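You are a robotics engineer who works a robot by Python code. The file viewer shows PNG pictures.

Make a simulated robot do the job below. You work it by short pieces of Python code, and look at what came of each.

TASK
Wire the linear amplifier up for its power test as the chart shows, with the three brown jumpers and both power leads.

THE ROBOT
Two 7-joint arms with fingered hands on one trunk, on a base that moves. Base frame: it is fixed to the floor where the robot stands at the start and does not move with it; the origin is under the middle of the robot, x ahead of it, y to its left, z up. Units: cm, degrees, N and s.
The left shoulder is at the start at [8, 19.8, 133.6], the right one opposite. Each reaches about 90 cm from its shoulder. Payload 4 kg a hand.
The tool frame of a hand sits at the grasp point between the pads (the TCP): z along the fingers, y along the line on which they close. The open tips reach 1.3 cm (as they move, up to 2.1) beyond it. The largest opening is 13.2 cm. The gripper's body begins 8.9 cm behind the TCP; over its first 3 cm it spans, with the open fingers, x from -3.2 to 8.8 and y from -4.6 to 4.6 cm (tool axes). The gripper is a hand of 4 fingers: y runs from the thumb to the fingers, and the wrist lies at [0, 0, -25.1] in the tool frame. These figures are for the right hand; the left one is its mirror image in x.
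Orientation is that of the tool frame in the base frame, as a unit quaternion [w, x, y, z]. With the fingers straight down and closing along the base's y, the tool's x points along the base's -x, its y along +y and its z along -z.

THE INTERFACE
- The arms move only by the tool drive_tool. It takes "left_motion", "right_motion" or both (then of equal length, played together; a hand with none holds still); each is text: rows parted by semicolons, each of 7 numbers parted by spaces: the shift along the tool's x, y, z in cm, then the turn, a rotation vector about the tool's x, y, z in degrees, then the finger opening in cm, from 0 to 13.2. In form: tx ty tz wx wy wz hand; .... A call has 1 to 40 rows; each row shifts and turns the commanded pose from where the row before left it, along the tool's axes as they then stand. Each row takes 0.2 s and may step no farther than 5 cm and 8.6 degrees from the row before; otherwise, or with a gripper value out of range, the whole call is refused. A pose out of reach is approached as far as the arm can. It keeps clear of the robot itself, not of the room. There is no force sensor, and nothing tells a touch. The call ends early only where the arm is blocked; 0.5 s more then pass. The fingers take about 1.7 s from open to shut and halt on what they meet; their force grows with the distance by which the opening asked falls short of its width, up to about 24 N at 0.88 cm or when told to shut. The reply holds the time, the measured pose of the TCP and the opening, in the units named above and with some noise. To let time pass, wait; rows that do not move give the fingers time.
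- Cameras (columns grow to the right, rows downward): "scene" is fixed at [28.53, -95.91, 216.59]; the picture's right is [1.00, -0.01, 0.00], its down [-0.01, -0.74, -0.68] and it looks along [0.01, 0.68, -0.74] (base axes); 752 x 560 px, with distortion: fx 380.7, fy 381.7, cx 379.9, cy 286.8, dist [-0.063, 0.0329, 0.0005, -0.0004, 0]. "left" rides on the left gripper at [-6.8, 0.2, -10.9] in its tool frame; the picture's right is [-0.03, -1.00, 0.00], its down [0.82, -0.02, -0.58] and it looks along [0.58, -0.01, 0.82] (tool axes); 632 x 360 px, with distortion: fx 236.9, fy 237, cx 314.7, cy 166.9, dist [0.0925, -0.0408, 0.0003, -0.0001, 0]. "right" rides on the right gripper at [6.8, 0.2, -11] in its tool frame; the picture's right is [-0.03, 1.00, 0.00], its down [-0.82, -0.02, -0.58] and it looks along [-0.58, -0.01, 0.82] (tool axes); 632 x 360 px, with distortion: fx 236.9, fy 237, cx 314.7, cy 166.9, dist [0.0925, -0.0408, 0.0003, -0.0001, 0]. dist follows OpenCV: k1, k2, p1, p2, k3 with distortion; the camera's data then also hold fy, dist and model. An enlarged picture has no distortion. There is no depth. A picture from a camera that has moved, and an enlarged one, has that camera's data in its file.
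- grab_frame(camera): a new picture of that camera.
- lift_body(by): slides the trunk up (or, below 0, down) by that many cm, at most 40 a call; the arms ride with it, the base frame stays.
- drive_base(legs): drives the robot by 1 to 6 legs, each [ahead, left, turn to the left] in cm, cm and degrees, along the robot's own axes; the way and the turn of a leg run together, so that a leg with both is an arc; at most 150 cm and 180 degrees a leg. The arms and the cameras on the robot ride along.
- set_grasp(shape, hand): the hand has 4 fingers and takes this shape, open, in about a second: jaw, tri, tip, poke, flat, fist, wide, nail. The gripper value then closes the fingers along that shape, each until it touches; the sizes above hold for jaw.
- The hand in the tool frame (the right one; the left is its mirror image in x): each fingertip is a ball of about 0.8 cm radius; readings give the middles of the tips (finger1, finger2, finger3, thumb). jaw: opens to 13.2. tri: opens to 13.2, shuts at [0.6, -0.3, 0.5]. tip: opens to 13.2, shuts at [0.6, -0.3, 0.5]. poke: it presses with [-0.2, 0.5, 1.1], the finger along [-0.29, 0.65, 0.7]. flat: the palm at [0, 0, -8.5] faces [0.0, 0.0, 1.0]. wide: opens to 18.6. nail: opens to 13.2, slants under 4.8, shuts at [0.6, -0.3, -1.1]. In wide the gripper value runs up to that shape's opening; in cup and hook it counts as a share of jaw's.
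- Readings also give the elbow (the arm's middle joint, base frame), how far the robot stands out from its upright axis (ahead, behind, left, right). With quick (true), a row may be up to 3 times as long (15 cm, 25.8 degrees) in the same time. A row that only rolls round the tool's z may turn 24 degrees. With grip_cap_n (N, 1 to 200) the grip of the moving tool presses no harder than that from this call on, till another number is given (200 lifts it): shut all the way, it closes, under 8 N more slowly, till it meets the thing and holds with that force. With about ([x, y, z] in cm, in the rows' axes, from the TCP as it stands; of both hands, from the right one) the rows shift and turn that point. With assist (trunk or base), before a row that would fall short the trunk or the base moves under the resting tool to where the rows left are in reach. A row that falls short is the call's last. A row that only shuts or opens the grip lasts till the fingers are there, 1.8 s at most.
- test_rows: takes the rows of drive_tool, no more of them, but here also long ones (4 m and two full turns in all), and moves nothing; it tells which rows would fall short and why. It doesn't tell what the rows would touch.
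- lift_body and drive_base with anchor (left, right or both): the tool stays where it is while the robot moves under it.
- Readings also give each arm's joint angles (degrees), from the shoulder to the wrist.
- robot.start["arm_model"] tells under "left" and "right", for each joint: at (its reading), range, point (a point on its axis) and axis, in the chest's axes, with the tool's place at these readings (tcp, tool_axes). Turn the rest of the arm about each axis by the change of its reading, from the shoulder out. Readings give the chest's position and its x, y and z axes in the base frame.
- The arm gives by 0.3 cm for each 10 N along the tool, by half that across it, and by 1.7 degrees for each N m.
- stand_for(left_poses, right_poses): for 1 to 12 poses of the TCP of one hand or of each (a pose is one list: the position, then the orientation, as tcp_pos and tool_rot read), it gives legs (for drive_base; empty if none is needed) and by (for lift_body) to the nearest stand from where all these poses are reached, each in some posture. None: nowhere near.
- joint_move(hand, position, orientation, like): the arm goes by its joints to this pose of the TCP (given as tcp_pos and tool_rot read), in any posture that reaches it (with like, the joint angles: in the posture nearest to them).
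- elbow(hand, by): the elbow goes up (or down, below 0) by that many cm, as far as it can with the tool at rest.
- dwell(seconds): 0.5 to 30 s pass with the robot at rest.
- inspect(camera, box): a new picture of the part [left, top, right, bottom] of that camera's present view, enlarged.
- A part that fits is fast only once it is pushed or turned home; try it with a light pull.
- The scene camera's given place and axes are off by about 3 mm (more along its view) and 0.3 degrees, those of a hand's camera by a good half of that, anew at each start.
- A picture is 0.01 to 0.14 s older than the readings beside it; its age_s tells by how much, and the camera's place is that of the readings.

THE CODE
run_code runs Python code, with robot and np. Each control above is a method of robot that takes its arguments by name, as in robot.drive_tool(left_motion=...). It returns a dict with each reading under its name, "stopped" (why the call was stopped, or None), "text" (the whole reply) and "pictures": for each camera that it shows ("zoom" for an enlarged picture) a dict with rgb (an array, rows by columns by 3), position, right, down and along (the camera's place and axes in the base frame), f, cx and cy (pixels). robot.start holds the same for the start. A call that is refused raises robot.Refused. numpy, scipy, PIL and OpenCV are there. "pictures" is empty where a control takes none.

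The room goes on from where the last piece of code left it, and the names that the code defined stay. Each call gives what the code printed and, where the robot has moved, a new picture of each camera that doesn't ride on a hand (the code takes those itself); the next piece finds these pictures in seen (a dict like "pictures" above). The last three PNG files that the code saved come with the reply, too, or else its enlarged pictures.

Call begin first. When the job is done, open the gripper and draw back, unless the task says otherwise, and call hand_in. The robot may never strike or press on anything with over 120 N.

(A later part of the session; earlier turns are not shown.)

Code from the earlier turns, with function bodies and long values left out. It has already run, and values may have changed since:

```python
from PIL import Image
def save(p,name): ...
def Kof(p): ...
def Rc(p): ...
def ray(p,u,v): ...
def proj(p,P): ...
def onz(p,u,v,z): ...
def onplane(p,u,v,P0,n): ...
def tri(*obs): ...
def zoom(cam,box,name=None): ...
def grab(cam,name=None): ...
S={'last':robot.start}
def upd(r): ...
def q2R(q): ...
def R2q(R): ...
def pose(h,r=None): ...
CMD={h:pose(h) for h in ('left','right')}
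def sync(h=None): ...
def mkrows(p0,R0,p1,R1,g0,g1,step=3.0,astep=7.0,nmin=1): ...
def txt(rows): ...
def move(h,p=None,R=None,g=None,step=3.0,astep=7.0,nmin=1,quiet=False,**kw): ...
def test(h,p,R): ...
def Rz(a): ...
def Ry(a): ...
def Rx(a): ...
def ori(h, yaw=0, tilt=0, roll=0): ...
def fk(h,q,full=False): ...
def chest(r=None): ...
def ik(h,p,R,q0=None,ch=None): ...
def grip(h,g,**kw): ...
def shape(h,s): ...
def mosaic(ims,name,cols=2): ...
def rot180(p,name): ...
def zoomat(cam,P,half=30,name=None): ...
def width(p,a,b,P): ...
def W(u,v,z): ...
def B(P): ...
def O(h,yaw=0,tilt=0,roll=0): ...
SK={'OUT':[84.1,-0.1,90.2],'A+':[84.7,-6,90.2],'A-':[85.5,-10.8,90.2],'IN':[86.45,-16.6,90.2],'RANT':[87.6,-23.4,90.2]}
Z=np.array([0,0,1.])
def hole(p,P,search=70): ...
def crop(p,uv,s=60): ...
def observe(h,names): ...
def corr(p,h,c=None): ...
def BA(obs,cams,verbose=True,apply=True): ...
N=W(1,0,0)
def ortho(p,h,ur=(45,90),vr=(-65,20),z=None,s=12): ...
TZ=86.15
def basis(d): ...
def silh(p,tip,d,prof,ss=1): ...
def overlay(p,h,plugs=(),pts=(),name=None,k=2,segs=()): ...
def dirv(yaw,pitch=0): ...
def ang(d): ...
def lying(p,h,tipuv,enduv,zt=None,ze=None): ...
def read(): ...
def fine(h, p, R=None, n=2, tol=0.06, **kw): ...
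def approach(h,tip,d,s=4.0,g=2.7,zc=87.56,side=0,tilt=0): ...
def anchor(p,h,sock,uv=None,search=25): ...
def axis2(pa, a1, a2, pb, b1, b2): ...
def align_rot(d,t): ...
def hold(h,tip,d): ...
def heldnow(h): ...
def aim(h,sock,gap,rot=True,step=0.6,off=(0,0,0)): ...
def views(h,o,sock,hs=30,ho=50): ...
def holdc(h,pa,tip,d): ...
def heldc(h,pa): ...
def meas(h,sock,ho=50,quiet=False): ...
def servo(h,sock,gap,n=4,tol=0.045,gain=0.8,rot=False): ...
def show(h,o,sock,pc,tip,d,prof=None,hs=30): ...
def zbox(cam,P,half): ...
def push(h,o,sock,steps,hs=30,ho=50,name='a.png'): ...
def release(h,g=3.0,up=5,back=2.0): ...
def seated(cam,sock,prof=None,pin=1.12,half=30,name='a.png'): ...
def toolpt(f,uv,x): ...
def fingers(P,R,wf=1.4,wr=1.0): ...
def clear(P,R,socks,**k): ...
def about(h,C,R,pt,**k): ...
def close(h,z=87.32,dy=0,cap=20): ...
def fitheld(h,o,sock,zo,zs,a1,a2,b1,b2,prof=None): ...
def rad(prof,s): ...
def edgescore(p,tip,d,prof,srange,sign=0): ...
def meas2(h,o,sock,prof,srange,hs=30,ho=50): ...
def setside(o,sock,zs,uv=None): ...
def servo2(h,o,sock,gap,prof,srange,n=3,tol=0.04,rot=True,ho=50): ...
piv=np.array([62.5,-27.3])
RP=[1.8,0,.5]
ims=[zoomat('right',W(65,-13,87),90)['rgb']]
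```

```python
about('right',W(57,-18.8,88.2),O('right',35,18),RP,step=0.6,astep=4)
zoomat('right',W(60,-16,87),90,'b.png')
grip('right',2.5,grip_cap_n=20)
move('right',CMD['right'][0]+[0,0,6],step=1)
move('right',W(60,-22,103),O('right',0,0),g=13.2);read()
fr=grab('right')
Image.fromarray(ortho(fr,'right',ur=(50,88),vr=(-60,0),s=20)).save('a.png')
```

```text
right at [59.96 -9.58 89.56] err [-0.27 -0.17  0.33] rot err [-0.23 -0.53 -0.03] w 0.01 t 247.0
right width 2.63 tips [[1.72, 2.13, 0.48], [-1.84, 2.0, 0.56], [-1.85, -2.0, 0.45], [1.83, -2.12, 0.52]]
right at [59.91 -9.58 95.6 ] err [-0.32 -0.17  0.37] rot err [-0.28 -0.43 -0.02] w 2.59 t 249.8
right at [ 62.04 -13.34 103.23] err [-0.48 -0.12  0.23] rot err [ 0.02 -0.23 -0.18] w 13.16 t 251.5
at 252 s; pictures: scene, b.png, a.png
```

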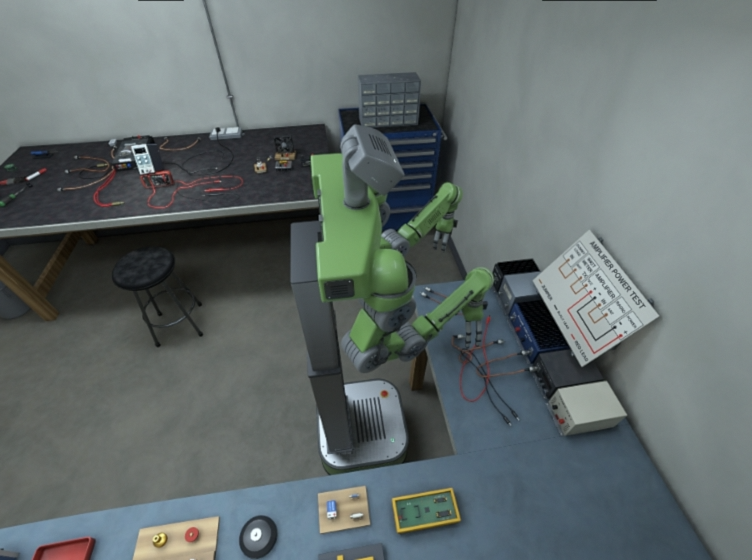

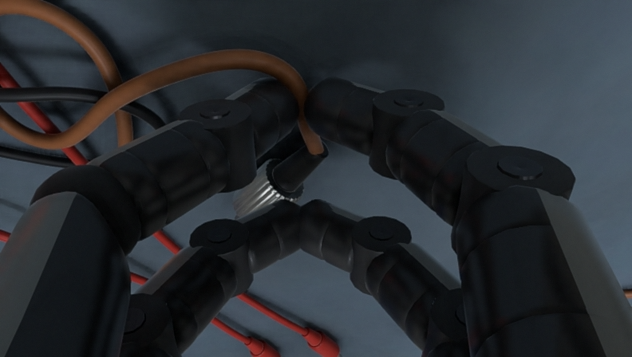

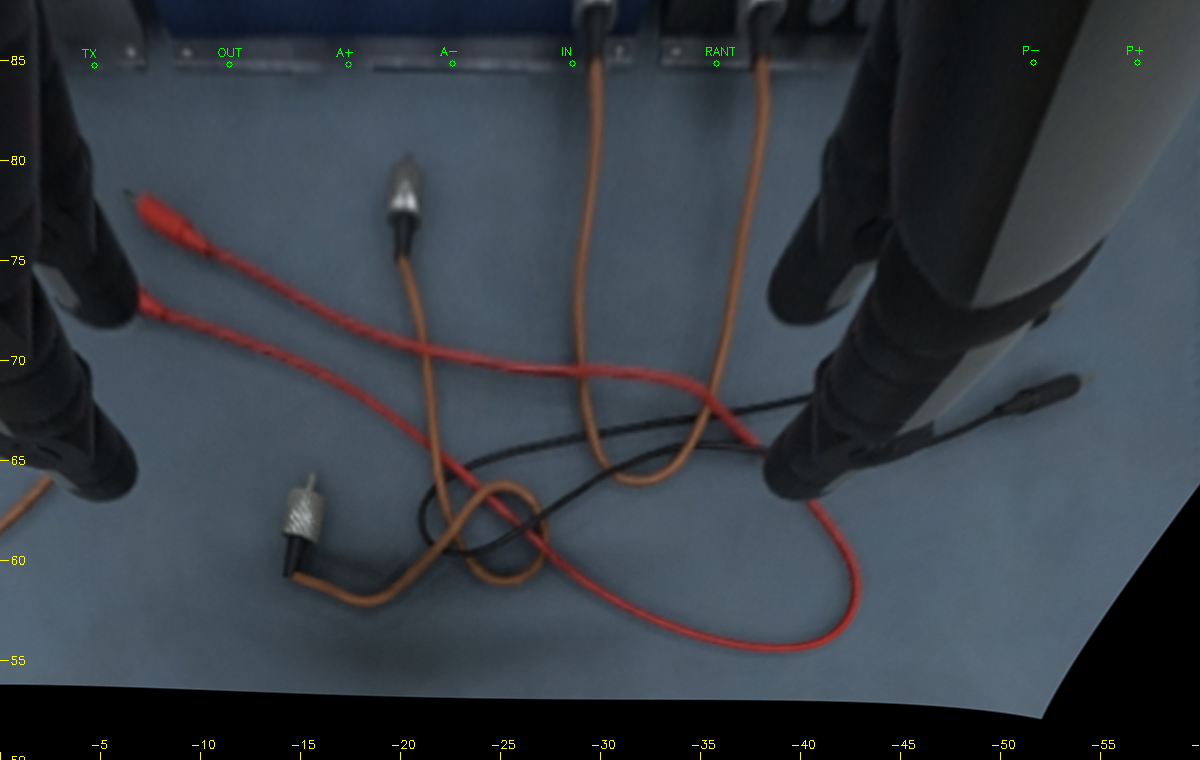

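```python
move('right',W(72,-46,97),O('right',0,0),g=6);read()
zb1=zoomat('right',W(71,-51,86.7),45,'a.png')
move('right',W(71.3,-50,92.5),O('right',-72,0),g=5);read()
zb2=zoomat('right',W(71,-51,86.7),55,'b.png')
print(S['last']['right_joint angles'])
```

```text
right at [ 77.36 -35.26  97.07] err [-0.46  0.    0.07] rot err [ 0.02 -0.23 -0.05] w 6.01 t 254.5
right at [ 77.54 -39.22  92.72] err [-0.16  0.1   0.22] rot err [-0.06 -0.1  -0.21] w 5.01 t 258.2
[15.4, 7.4, 32.0, 64.4, 132.8, 130.2, 99.5]
at 259 s; pictures: scene, a.png, b.png
```

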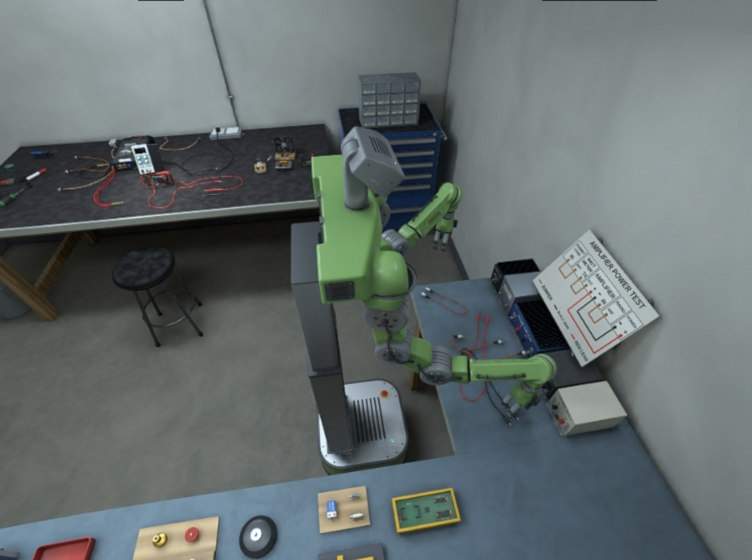

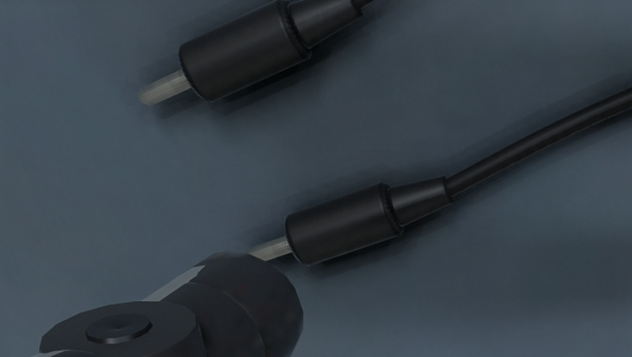

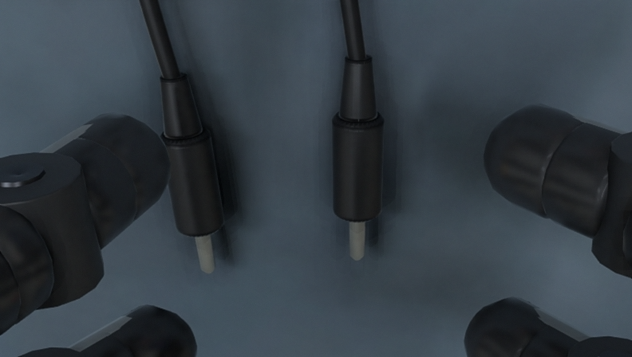

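```python
c1=corr(zb1,'right');c2=corr(zb2,'right')
print(*[B(x) for x in (tri((c1,140,99),(c2,208,273))[0],tri((c1,448,189),(c2,358,60))[0])])
zz=TZ+0.6
T=onz(c2,357,260,zz)
for uv in [(357,213),(358,123),(358,60)]: print(np.linalg.norm(onz(c2,*uv,zz)-T))
print('body',width(c2,(333,170),(383,170),T+W(0,2,0)),'boot',width(c2,(342,115),(376,115),T+W(0,3.5,0)),width(c2,(345,62),(372,62),T+W(0,4.5,0)),'pin',width(c2,(349,240),(365,240),T),'cable',width(c2,(343,30),(361,30),T+W(0,5,0)))
BAN=[(0,0.02),(0.06,0.13),(0.2,0.19),(1.18,0.19),(1.18,0.48),(1.26,0.56),(3.4,0.56),(3.48,0.48),(3.48,0.38),(4.8,0.29)]
tb,db=lying(zb2,'right',(357,260),(358,60),TZ+0.56)
tb2,db2=lying(zb2,'right',(208,273),(174,78),TZ+0.56)
overlay(zb2,'right',[(tb,db,BAN),(tb2,db2,BAN)],name='b.png');overlay(zb1,'right',[(tb,db,BAN),(tb2,db2,BAN)],name='a.png');
```

```text
[ 69.08 -54.3   86.65] [ 71.1  -48.04  86.67]
1.3205681235574316
3.581496050185544
4.986059924261557
body 1.1795825355615686 boot 0.7670279892025604 0.58802933859507 pin 0.4005436191290637 cable 0.38432591956030904
tip [ 72.51 -52.71  86.71] len 5.0 yaw,pitch (np.float64(-72.6), np.float64(0.0))
tip [ 68.99 -54.15  86.71] len 5.0 yaw,pitch (np.float64(-70.2), np.float64(0.0))
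at 259 s; pictures: b.png, a.png
```

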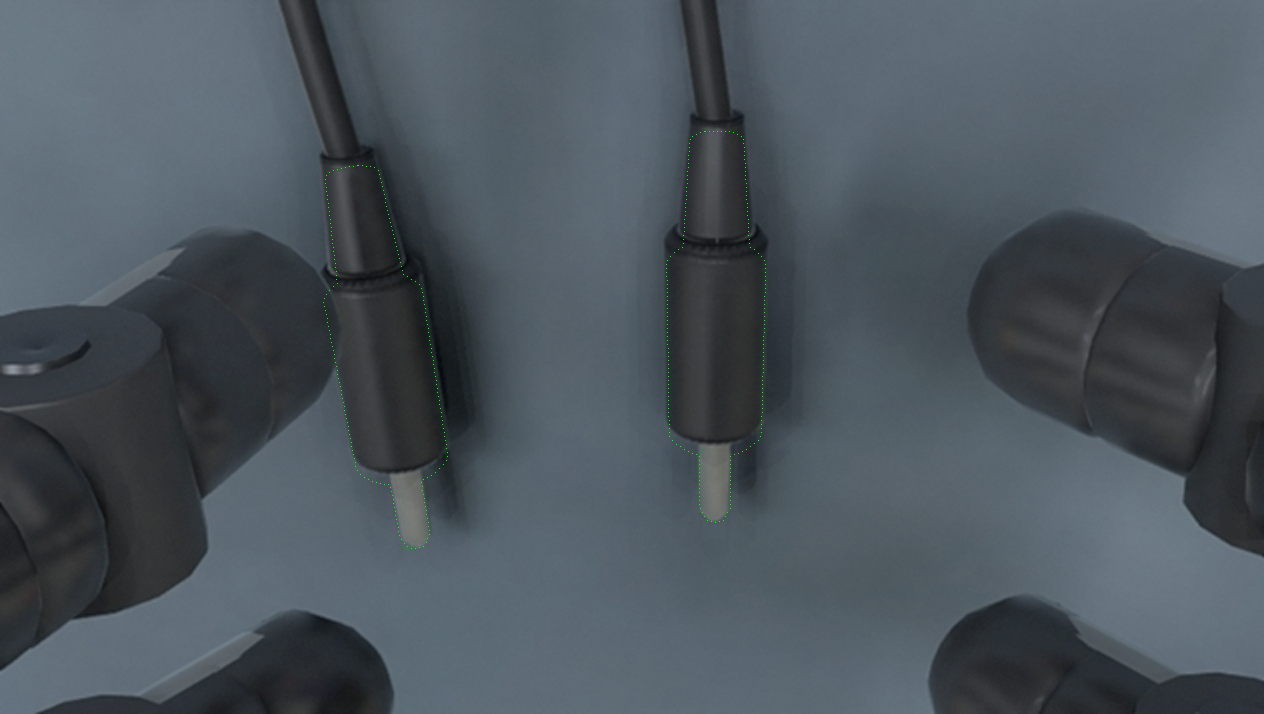

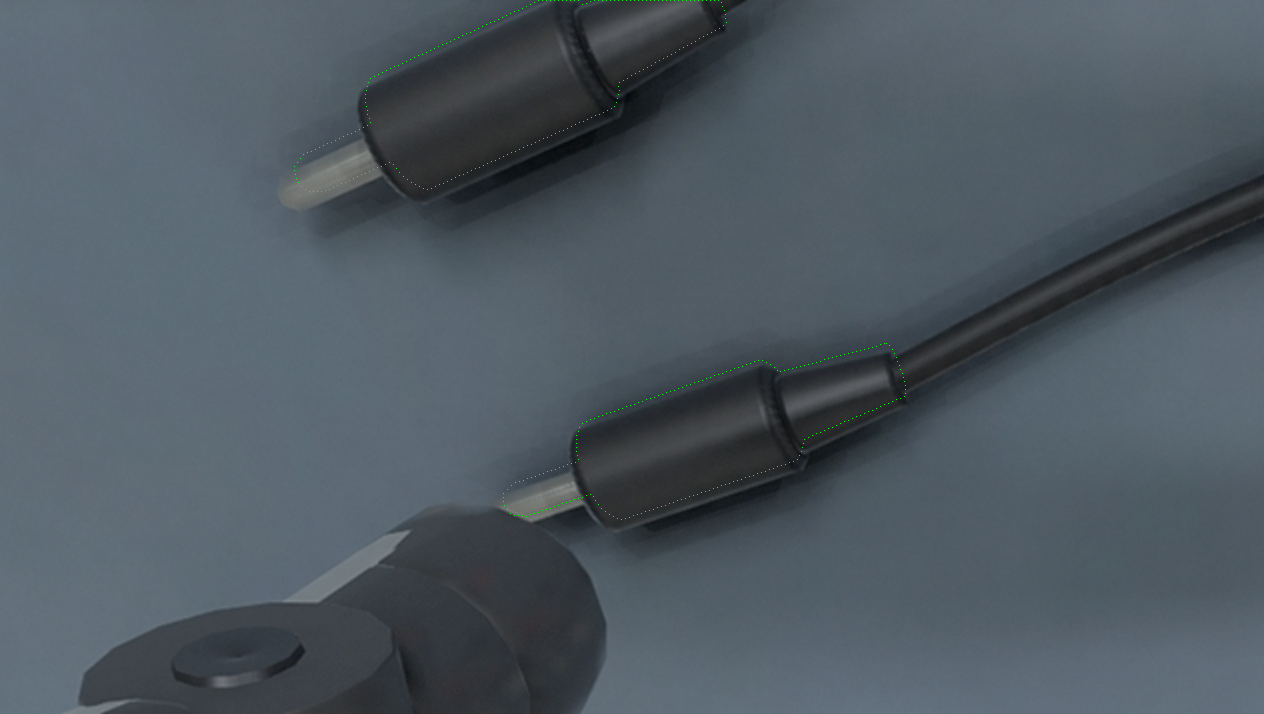

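```python
BAN=[(0,0.02),(0.06,0.13),(0.2,0.2),(1.35,0.2),(1.35,0.5),(1.43,0.58),(3.58,0.58),(3.66,0.5),(3.66,0.39),(5.0,0.29)]
OFF=W(-0.22,0.06,0.22)   # measured minus commanded
def approach(h,tip,d,s=4.0,g=2.7,z=87.32,side=0,off=None,yaw=None):
    yaw=ang(d)[0] if yaw is None else yaw;dh=dirv(yaw);a=np.cross(Z,dh)
    off=OFF if off is None else off
    P=tip-s*dh+side*a-off;P[2]=z
    move(h,P+[0,0,3.6],O(h,yaw,0),quiet=True);grip(h,g,grip_cap_n=20)
    move(h,P+[0,0,0.4],step=0.8,quiet=True);move(h,P,step=0.2);read()
    print(S['last'][h+'_fingertips'])
    return P
approach('right',tb,db,s=3.85,g=2.0,z=87.2)
a=zoomat('right',tb-3.5*db,60)
grip('right',0,grip_cap_n=6);read()
b=zoomat('right',tb-3.5*db,60)
mosaic([(255*(i['rgb']/255.)**0.6).astype(np.uint8) for i in (a,b)],'a.png')
```

```text
right width 2.04 tips [[1.81, 1.8, 0.51], [-1.78, 1.76, 0.48], [-1.76, -1.83, 0.53], [1.76, -1.84, 0.57]]
right at [ 77.58 -38.46  87.47] err [-0.27 -0.08  0.27] rot err [-0.12 -0.19 -0.02] w 2.03 t 262.9
[[1.81, 1.8, 0.51], [-1.78, 1.76, 0.48], [-1.76, -1.83, 0.53], [1.76, -1.84, 0.57]]
right width 0.0 tips [[1.85, 0.89, 0.69], [-1.75, 1.35, 0.55], [-1.85, -1.29, 0.44], [1.91, -0.59, 0.69]]
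at 265 s; pictures: scene, a.png
```

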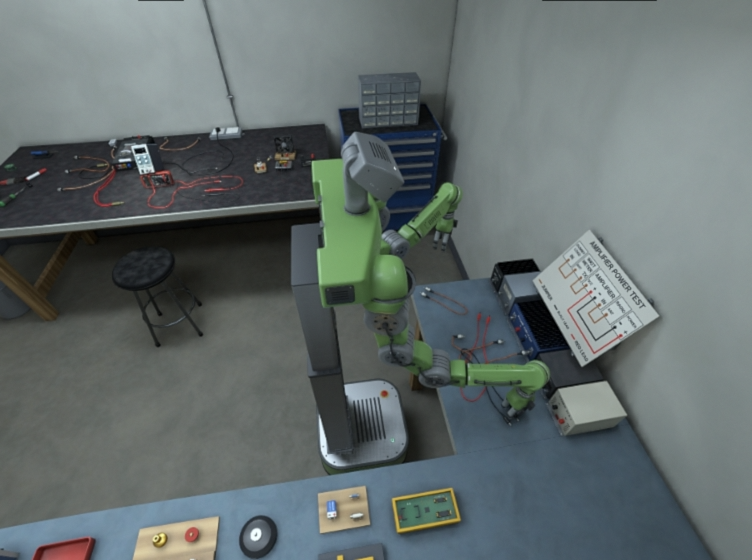

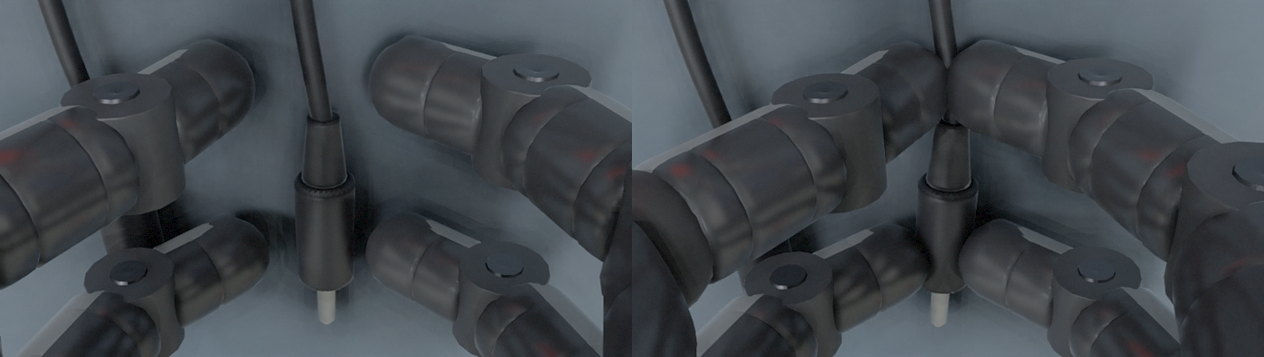

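```python
move('right',CMD['right'][0]+[0,0,3.4],step=0.5);read();print(S['last']['right_fingertips'])
a=zoomat('right',pose('right')[0],60)
print(test('left',W(76,-30,97),O('left',-85,15)))
print(test('left',W(76,-27,97),O('left',-80,25)))
mosaic([(255*(i['rgb']/255.)**0.6).astype(np.uint8) for i in (a,)],'a.png',1)
```

```text
right at [ 77.52 -38.46  90.97] err [-0.33 -0.08  0.37] rot err [-0.06 -0.1  -0.12] w 0.0 t 267.2
[[1.8, 0.94, 0.59], [-1.79, 0.7, 0.3], [-1.85, -0.63, 0.29], [1.87, -0.49, 0.59]]
every row is in reach
left fingertips at the last pose, as now bent (base frame): [[75.4, -18.1, 96.0], [76.2, -21.5, 96.9], [83.6, -19.8, 96.9], [82.8, -16.4, 96.0]]
every row is in reach
left fingertips at the last pose, as now bent (base frame): [[75.0, -15.7, 95.7], [76.0, -18.8, 97.2], [83.2, -16.4, 97.2], [82.2, -13.3, 95.7]]
at 268 s; pictures: scene, a.png
```

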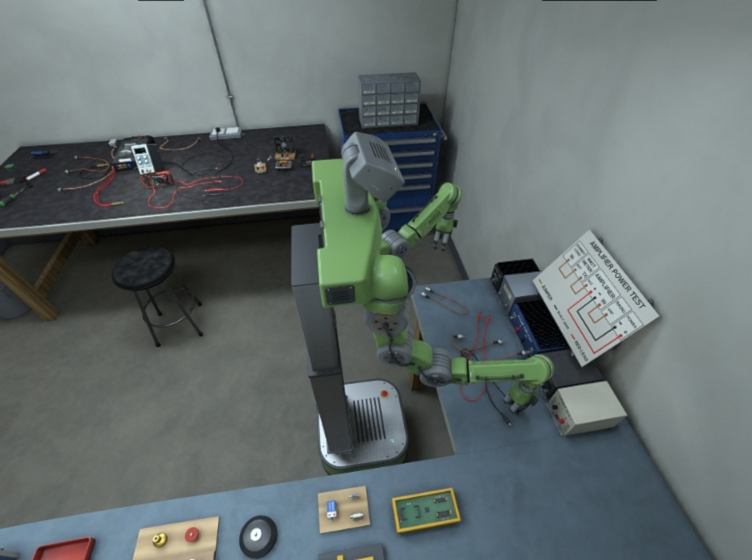

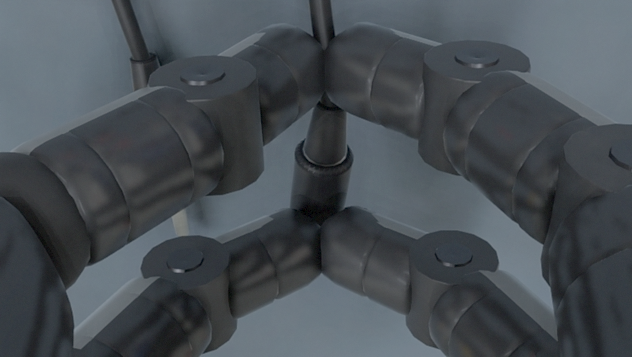

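```python
move('right',CMD['right'][0]-[0,0,2.6],step=0.5)
grip('right',2.2,grip_cap_n=20)
move('right',CMD['right'][0]+[0,0,6],step=1);read()
zb2=zoomat('right',W(71,-51,86.7),55,'c.png')
move('right',W(72,-44,97),O('right',-90,0))
move('left',W(72,-6,102),O('left',-85,20))
move('left',W(72,-24,96),O('left',-88,40),g=9)
read()
A=[]
for s,g in (('jaw',1.0),('nail',2.2),('nail',0.9),('nail',0.0)):
    if s!=S['last']['right_shape']: shape('right',s)
    grip('right',g);A.append(zoomat('left',pose('right')[0]+[0,0,1.5],30))
mosaic([(255*(i['rgb'][::-1,::-1]/255.)**0.6).astype(np.uint8) for i in A],'a.png')
```

```text
right at [ 77.62 -38.55  88.32] err [-0.23 -0.17  0.32] rot err [-0.22 -0.13 -0.12] w 0.0 t 269.7
right width 2.16 tips [[1.72, 1.9, 0.56], [-1.73, 1.92, 0.55], [-1.86, -1.92, 0.45], [1.76, -2.02, 0.52]]
right at [ 77.51 -38.28  94.56] err [-0.34  0.1   0.56] rot err [-0.06 -0.1  -0.02] w 2.21 t 272.7
right at [ 77.07 -33.26  97.45] err [-0.47  0.02  0.45] rot err [-0.24 -0.1   0.08] w 2.21 t 274.2
left at [ 71.86   4.57 101.93] err [-0.26  0.24 -0.07] rot err [ 0.32  0.2  -0.12] w 6.04 t 277.4
NOT REACHED time_s: 279.2
left_tcp_pos: [73.56, -6.8, 98.24]
left_tool_rot: [0.177, 0.745, -0.608, 0.211]
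left_width: 8.61
left_shape: jaw
left_fingertips: [[-1.8, 5.17, 0.48], [1.83, 5.2, 0.46], [1.8, -5.19, 0.44], [-1.79, -5.28, 0.47]]
left_joint angles: [-7.2, 6.2, 34.6, 73.0, 164.0, 132.5, -26.8]
left_elbow: [41.36, 5.7, 110.51]
left hand out of reach, approached as far as the arm can: row 5 (row 5: joint 5 at its end (1 is at the shoulder); short by 1.7 cm and 2.0 degrees)
right_tcp_pos: [77.14, -33.32, 97.51]
right_tool_rot: [0.0, 0.654, 0.756, 0.0]
right_width: 2.21
right_shape: jaw
right_fingertips: [[1.72, 1.9, 0.56], [-1.73, 1.92, 0.55], [-1.86, -1.92, 0.45], [1.76, -2.02, 0.52]]
right_joint angles: [7.9, 0.9, 52.5, 60.2, 118.4, 149.7, 110.2]
right_elbow: [47.45, -33.35, 114.11]
left joints allow a turn about the tool's z of: [140.0, -200.0]
trunk travel left (down, up): [-81.5, 2.5]
robot x, y, heading: [20.77, -14.96, 8.1]
stands out: [60.8, 27.5, 27.5, 31.4]
chest position: [21.13, -15.05, 137.66]
chest axes: [[0.9901, 0.1405, -0.0023], [-0.1405, 0.9901, 0.0004], [0.0023, -0.0001, 1.0]]
left at [73.56 -6.8  98.24] err [-1.13  6.69  2.24] rot err [7.82 1.91 1.22] w 8.61 t 279.2
right width 0.93 tips [[1.85, 1.13, 0.47], [-1.8, 1.1, 0.56], [-1.78, -1.16, 0.36], [1.89, -1.07, 0.53]]
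right width 2.2 tips [[1.82, 1.87, -1.07], [-1.76, 1.87, -1.11], [-1.83, -1.9, -1.11], [1.77, -1.95, -1.14]]
right width 0.84 tips [[1.78, 1.2, -1.08], [-1.82, 1.18, -1.08], [-1.79, -1.24, -1.13], [1.84, -1.24, -1.13]]
right width 0.0 tips [[1.85, 0.6, -1.11], [-1.82, 0.59, -1.07], [-1.87, -0.65, -1.13], [1.89, -0.65, -1.09]]
at 287 s; pictures: scene, c.png, a.png
```

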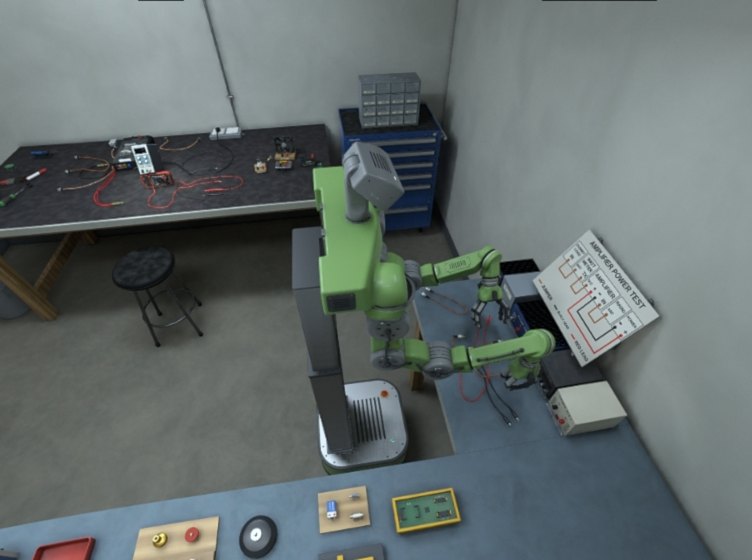

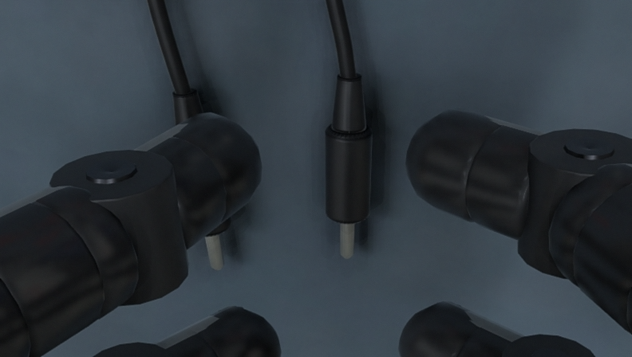

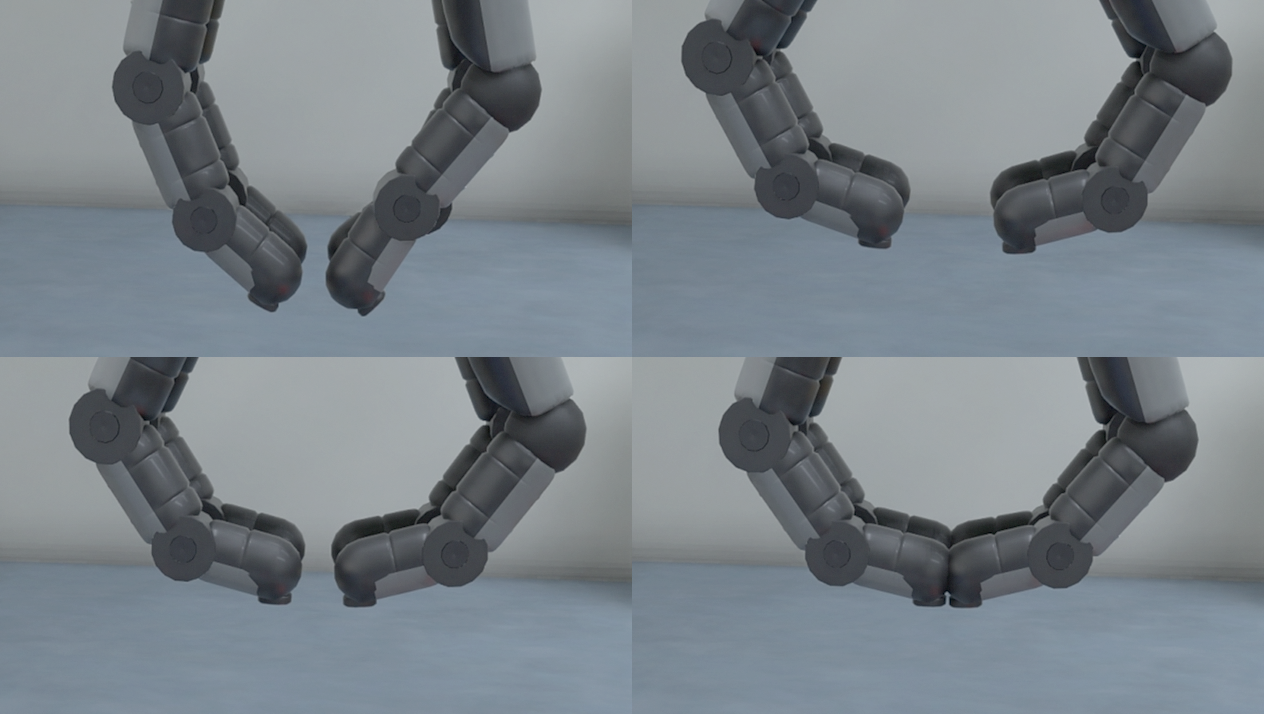

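```python
move('left',W(70,-4,104),O('left',-80,15))
shape('right','jaw');grip('right',2.2)
tb,db=lying(zb2,'right',(346,257),(350,78),TZ+0.56)
print(B(tb2),ang(db2))
move('right',W(68,-50,93),O('right',-70,0))
approach('right',tb2,db2,s=4.3,g=2.0,z=87.2)
grip('right',0,grip_cap_n=6);read()
a=zoomat('right',tb2-3.5*db2,60)
move('right',CMD['right'][0]+[0,0,0.6],step=0.2);read();print(S['last']['right_fingertips'])
b=zoomat('right',tb2-3.5*db2,60)
move('right',CMD['right'][0]+W(-6.5,0.2,0),O('right',-90,0),step=0.7,astep=3);read();print(S['last']['right_fingertips'])
c=zoomat('right',pose('right')[0],60)
mosaic([(255*(i['rgb']/255.)**0.6).astype(np.uint8) for i in (a,b,c)],'a.png')
```

```text
left at [ 69.93   6.03 104.12] err [0.08 0.01 0.12] rot err [-0.18 -0.21 -0.21] w 8.62 t 288.0
right width 2.12 tips [[1.8, 1.52, 0.47], [-1.78, 1.58, 0.47], [-1.86, -1.63, 0.49], [1.91, -1.9, 0.53]]
tip [ 72.32 -52.93  86.71] len 4.99 yaw,pitch (np.float64(-74.9), np.float64(0.0))
[ 68.99 -54.15  86.71] (np.float64(-70.2), np.float64(0.0))
right at [ 73.98 -39.89  93.35] err [-0.46 -0.1   0.35] rot err [ 0.24 -0.27  0.21] w 2.19 t 292.9
right width 2.09 tips [[1.74, 1.75, 0.52], [-1.81, 1.8, 0.51], [-1.81, -1.76, 0.52], [1.9, -1.77, 0.5]]
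right at [ 73.85 -40.15  87.61] err [-0.37 -0.16  0.41] rot err [ 0.    0.   -0.26] w 2.03 t 295.9
[[1.74, 1.75, 0.52], [-1.81, 1.8, 0.51], [-1.81, -1.76, 0.52], [1.9, -1.77, 0.5]]
right width 0.02 tips [[1.82, 0.73, 0.72], [-1.72, 1.28, 0.63], [-1.81, -1.14, 0.65], [1.9, -0.65, 0.67]]
right at [ 73.79 -40.17  88.01] err [-0.43 -0.18  0.21] rot err [ 0.    0.   -0.26] w 0.02 t 299.3
[[1.82, 0.73, 0.72], [-1.85, 1.14, 0.58], [-1.74, -0.9, 0.63], [1.9, -0.65, 0.67]]
right at [ 67.58 -40.83  88.16] err [-0.18 -0.11  0.36] rot err [ 0.26 -0.23  0.08] w 0.02 t 302.2
[[1.82, 0.73, 0.72], [-1.75, 1.13, 0.57], [-1.74, -0.9, 0.63], [1.9, -0.65, 0.67]]
at 303 s; pictures: scene, a.png
```

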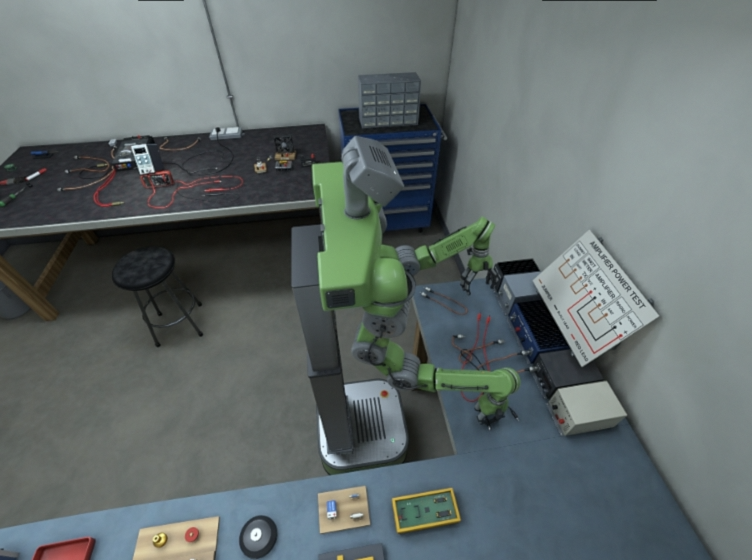

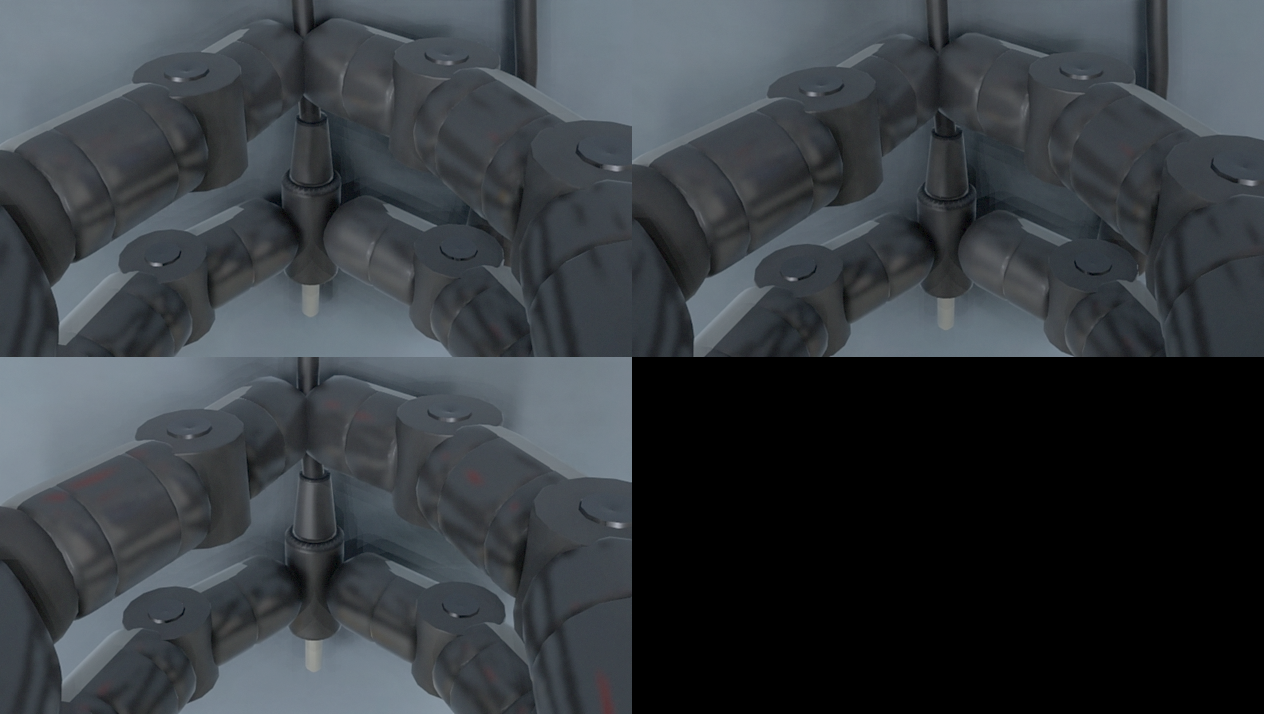

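```python
move('right',CMD['right'][0]-[0,0,0.5],step=0.2)
grip('right',2.2,grip_cap_n=20)
move('right',CMD['right'][0]+[0,0,6],step=1)
move('right',W(71.3,-49,94),O('right',-74,0));shape('right','nail');grip('right',2.3);read()
zb2=zoomat('right',W(71,-51,86.7),55,'a.png')
```

```text
right at [ 67.51 -40.76  87.72] err [-0.25 -0.04  0.42] rot err [ 0.2  -0.47  0.08] w 0.02 t 303.5
right width 2.28 tips [[1.76, 1.89, 0.47], [-1.85, 1.94, 0.45], [-1.8, -1.9, 0.54], [1.91, -1.89, 0.59]]
right at [ 67.61 -40.76  93.7 ] err [-0.15 -0.04  0.4 ] rot err [ 0.35 -0.3  -0.01] w 2.25 t 306.0
right at [ 77.37 -38.4   94.18] err [-0.19 -0.07  0.18] rot err [ 0.06  0.1  -0.21] w 2.25 t 307.3
right width 2.14 tips [[1.81, 1.88, -1.07], [-1.81, 1.95, -1.14], [-1.74, -1.89, -1.1], [1.89, -1.9, -1.1]]
at 311 s; pictures: scene, a.png
```

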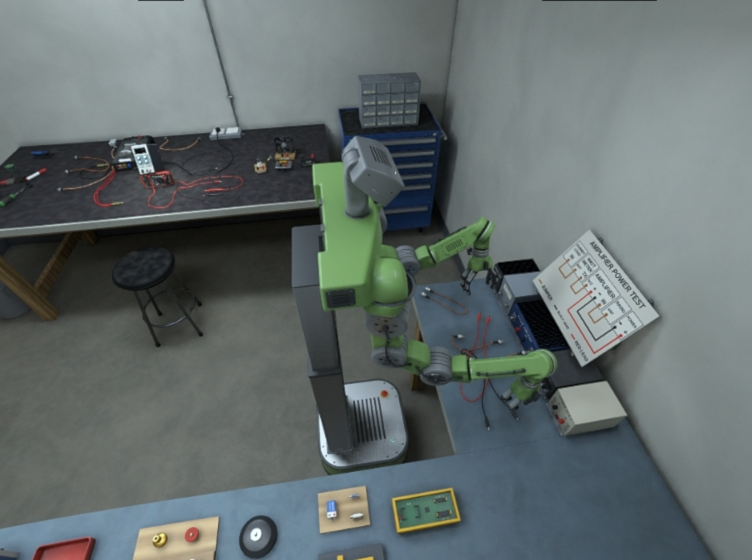

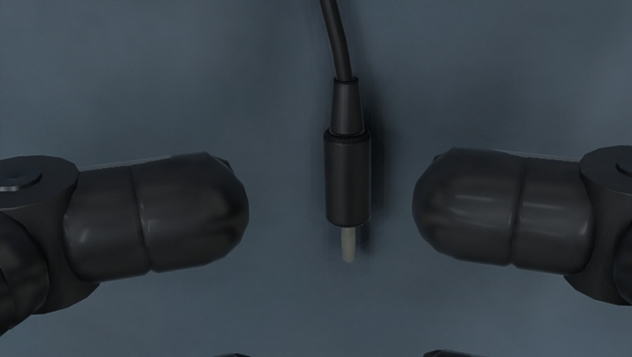

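```python
tb,db=lying(zb2,'right',(348,262),(345,80),TZ+0.56)
P=approach('right',tb,db,s=4.15,g=2.3,z=86.5)
for z in np.arange(86.3,85.3,-0.15):
    P[2]=z;r=move('right',P,quiet=True);pm,Rm=pose('right');print(round(z,2),round(pm[2],2),round(pm[2]-z,2),r['right_width'])
    if pm[2]-z>0.55: break
a=zoomat('right',tb-3.5*db,60,'a.png')
```

```text
tip [ 72.35 -53.06  86.71] len 5.06 yaw,pitch (np.float64(-74.3), np.float64(0.0))
right width 2.25 tips [[1.81, 1.88, -1.07], [-1.81, 1.95, -1.14], [-1.74, -1.89, -1.1], [1.89, -1.9, -1.1]]
right at [ 77.36 -38.55  86.76] err [-0.37 -0.12  0.26] rot err [ 0.1  -0.06 -0.07] w 2.25 t 314.7
[[1.81, 1.88, -1.07], [-1.81, 1.95, -1.14], [-1.74, -1.89, -1.1], [1.89, -1.9, -1.1]]
86.3 86.66 0.36 2.25
86.15 86.53 0.38 2.25
86.0 86.32 0.32 2.25
85.85 86.24 0.39 2.25
85.7 86.06 0.36 2.25
85.55 85.9 0.35 2.25
85.4 85.83 0.43 2.25
at 319 s; pictures: scene, a.png
```

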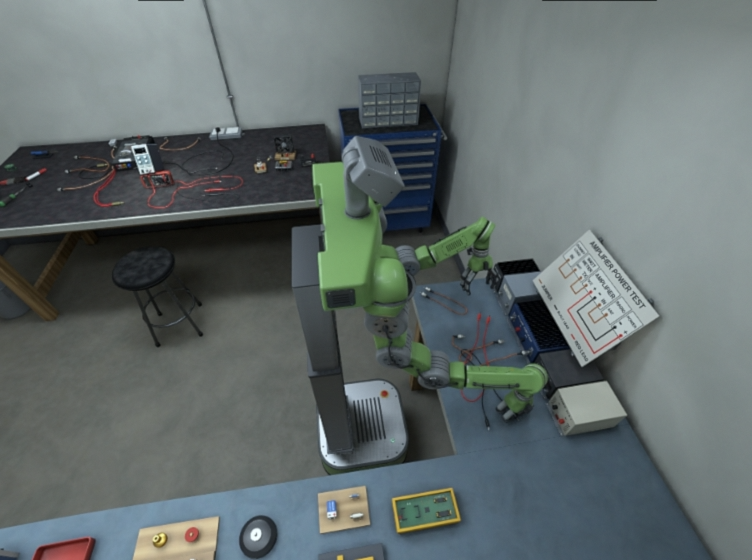

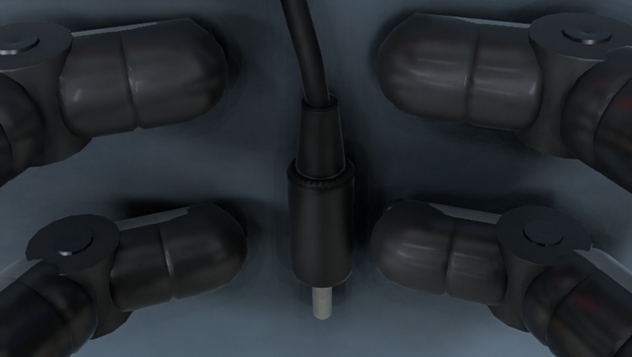

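```python
p,R=CMD['right'];move('right',p+0.15*R[:,1]-[0,0,0.12])
grip('right',0,grip_cap_n=5);read()
a=zoomat('right',pose('right')[0],70)
move('right',CMD['right'][0]+[0,0,1.0],step=0.5);read();print(S['last']['right_fingertips'])
b=zoomat('right',pose('right')[0],70)
move('right',CMD['right'][0]+[0,0,3.0],step=0.8);read();print(S['last']['right_fingertips'])
c=zoomat('right',pose('right')[0],70)
mosaic([(255*(i['rgb']/255.)**0.6).astype(np.uint8) for i in (a,b,c)],'a.png')
```

```text
right at [ 77.58 -38.54  85.78] err [-0.28 -0.17  0.5 ] rot err [ 0.07 -0.32 -0.07] w 2.25 t 319.6
right width 0.8 tips [[1.85, 1.0, -1.11], [-1.81, 1.32, -1.02], [-1.85, -1.24, -0.97], [1.87, -1.24, -1.1]]
right at [ 77.65 -38.56  86.57] err [-0.21 -0.19  0.29] rot err [ 0.13 -0.22 -0.07] w 0.24 t 322.1
[[1.83, 0.61, -0.98], [-1.82, 1.15, -1.1], [-1.83, -1.06, -1.1], [1.98, -0.82, -1.13]]
right at [ 77.57 -38.43  89.5 ] err [-0.29 -0.06  0.22] rot err [ 0.07 -0.32 -0.07] w 0.24 t 323.8
[[1.83, 0.61, -0.98], [-1.82, 1.15, -1.1], [-1.83, -1.06, -1.1], [1.98, -0.82, -1.13]]
at 324 s; pictures: scene, a.png
```

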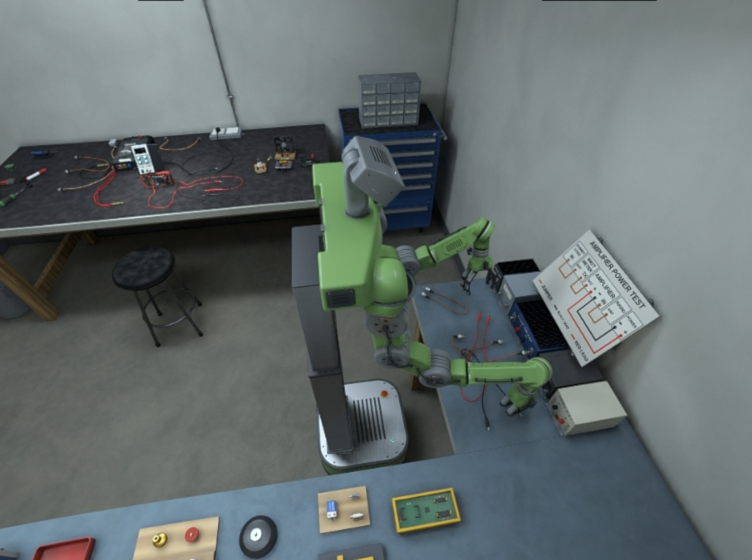

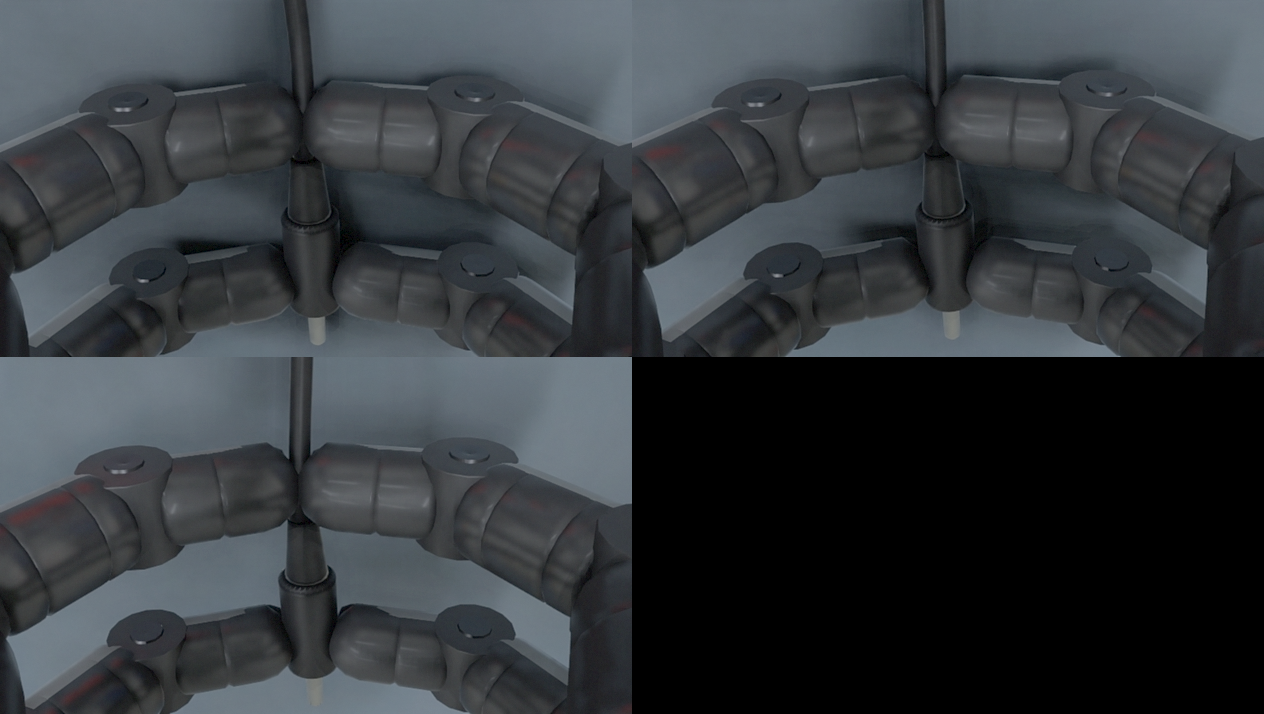

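```python
move('right',SK['P-']+W(-8.3,0,-0.8),O('right',0,0),step=0.8,astep=5);read();print(S['last']['right_fingertips'])
print(test('left',W(77,-29,97),O('left',-80,15)))
move('left',W(77,-29,97),O('left',-80,15),g=6);read()
print(S['last']['left_joint angles'])
zl=zoomat('left',SK['P-']-4.5*N,32,'b.png')
zr=zoomat('right',SK['P-']-5*N,70,'a.png')
```

```text
right at [ 82.81 -40.45  89.62] err [-0.36 -0.22  0.27] rot err [ 0.02 -0.23 -0.18] w 0.25 t 327.6
[[1.83, 0.61, -0.98], [-1.82, 1.15, -1.1], [-1.83, -1.06, -1.1], [1.98, -0.82, -1.13]]
every row is in reach
left fingertips at the last pose, as now bent (base frame): [[75.0, -17.8, 96.1], [76.0, -21.1, 97.1], [85.9, -17.9, 97.1], [84.9, -14.6, 96.2]]
left at [ 80.31 -17.69  97.26] err [-0.04  0.03  0.26] rot err [-0.15  0.03 -0.31] w 5.97 t 330.8
[-26.1, 30.0, 23.6, 49.8, 153.9, 115.4, -0.6]
at 331 s; pictures: scene, b.png, a.png
```

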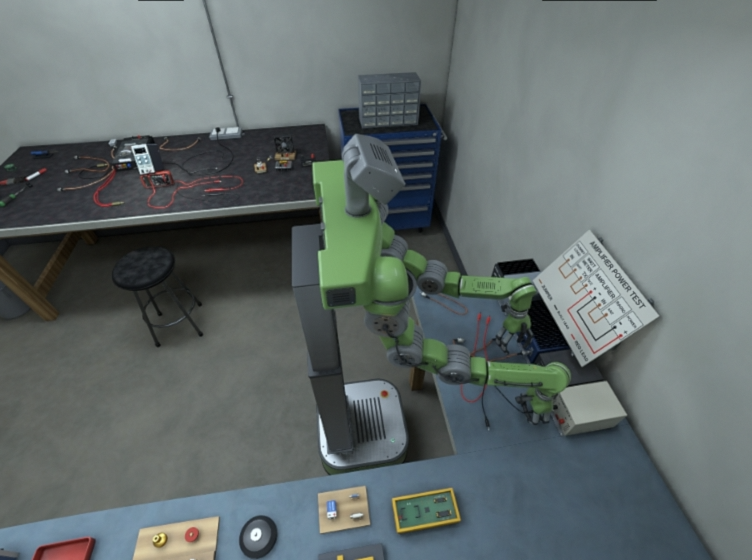

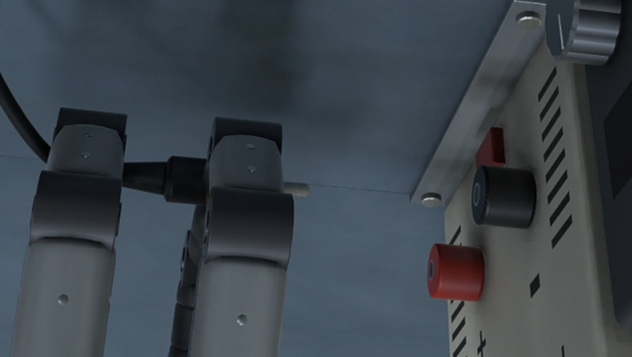

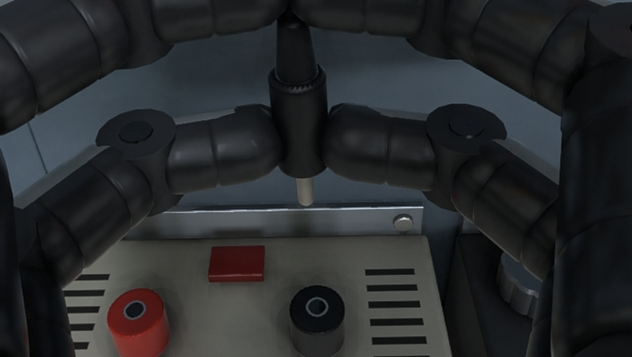

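```python
r=read();print(r['time_s'],B(pose('right')[0]),B(CMD['right'][0]),B(pose('left')[0]),r['right_fingertips'])
ims=[]
for cap in (8,12):
    grip('right',0,grip_cap_n=cap);read();print(S['last']['right_fingertips'])
    zl=zoomat('left',SK['P-']-4.5*N,32);zr=zoomat('right',SK['P-']-5*N,70)
    ims+=[zr['rgb'],zl['rgb']]
mosaic([(255*(i/255.)**0.65).astype(np.uint8) for i in ims],'a.png')
```

```text
331.8 [ 76.33 -51.88  89.62] [ 76.58 -51.68  89.35] [ 76.95 -28.91  97.28] [[1.83, 0.61, -0.98], [-1.82, 1.15, -1.1], [-1.83, -1.06, -1.1], [1.98, -0.82, -1.13]]
right width 0.25 tips [[1.8, 0.61, -1.11], [-1.77, 1.12, -1.12], [-1.83, -1.06, -1.1], [1.94, -0.81, -1.02]]
[[1.8, 0.61, -1.11], [-1.77, 1.12, -1.12], [-1.83, -1.06, -1.1], [1.94, -0.81, -1.02]]
right width 0.16 tips [[1.8, 0.61, -1.11], [-1.77, 1.12, -1.12], [-1.83, -1.06, -1.1], [1.94, -0.81, -1.02]]
[[1.8, 0.61, -1.11], [-1.77, 1.12, -1.12], [-1.83, -1.06, -1.1], [1.94, -0.81, -1.02]]
at 335 s; pictures: scene, a.png
```

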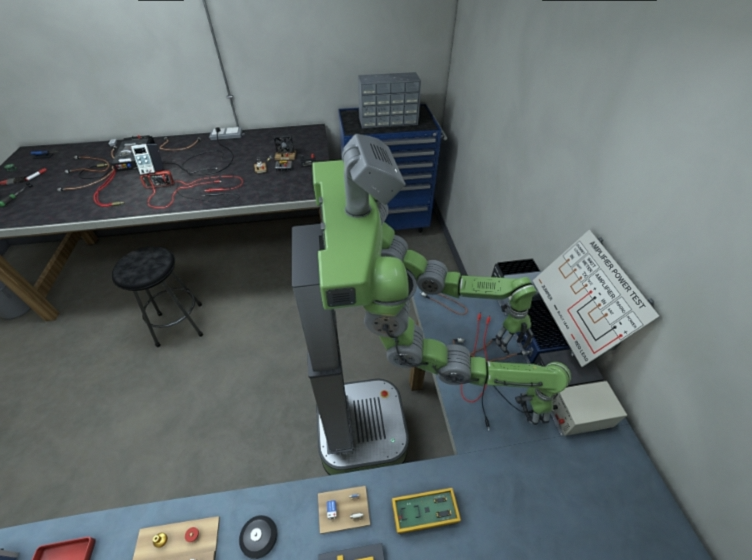

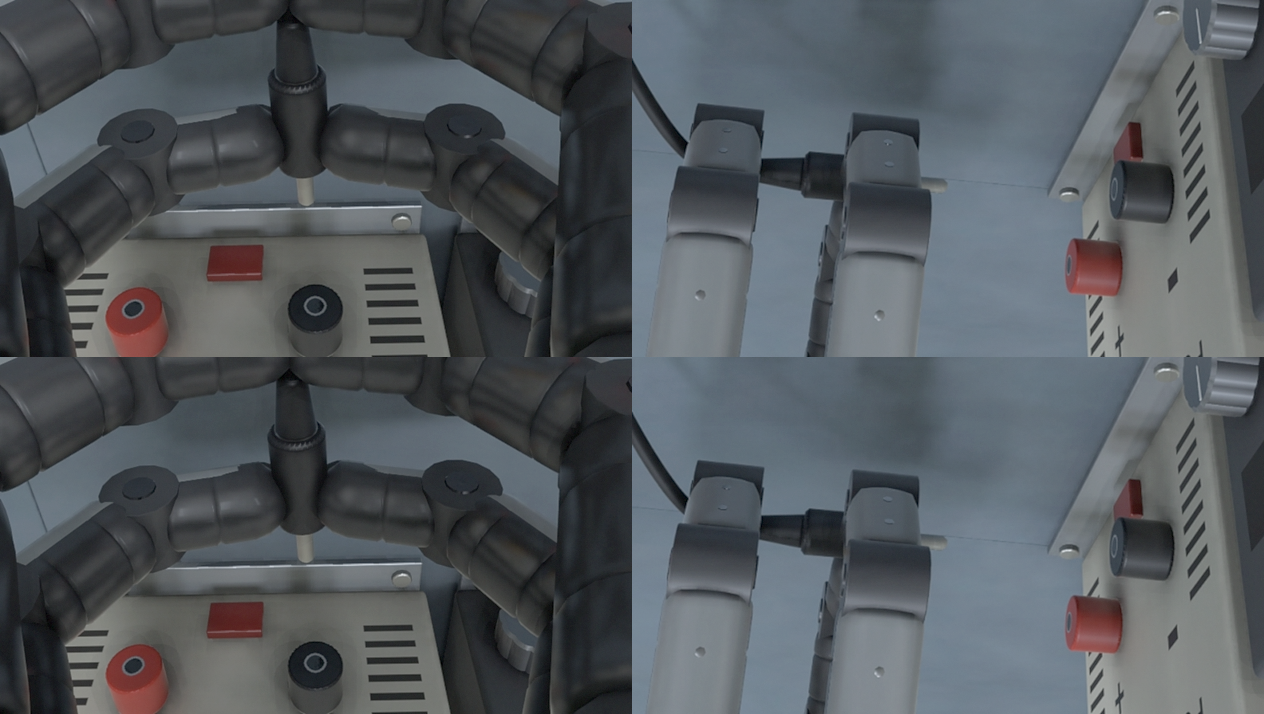

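```python
fitheld('right','left','P-',zr,zl,(305,205),(293.5,25),(315,185.5),(132,170.5),BAN)
```

```text
right hole [314.9 305.4] score 3.7 shift [0.06 0.14 0.09]
left hole [492.4 168.2] score 1.0 shift [-0.11 -0.28  0.47]
rel [-4.81 -0.17  0.89] (np.float64(1.3), np.float64(0.1))
in tool [-3.73  0.13 -1.34]
at 335 s; pictures: a.png, b.png
```

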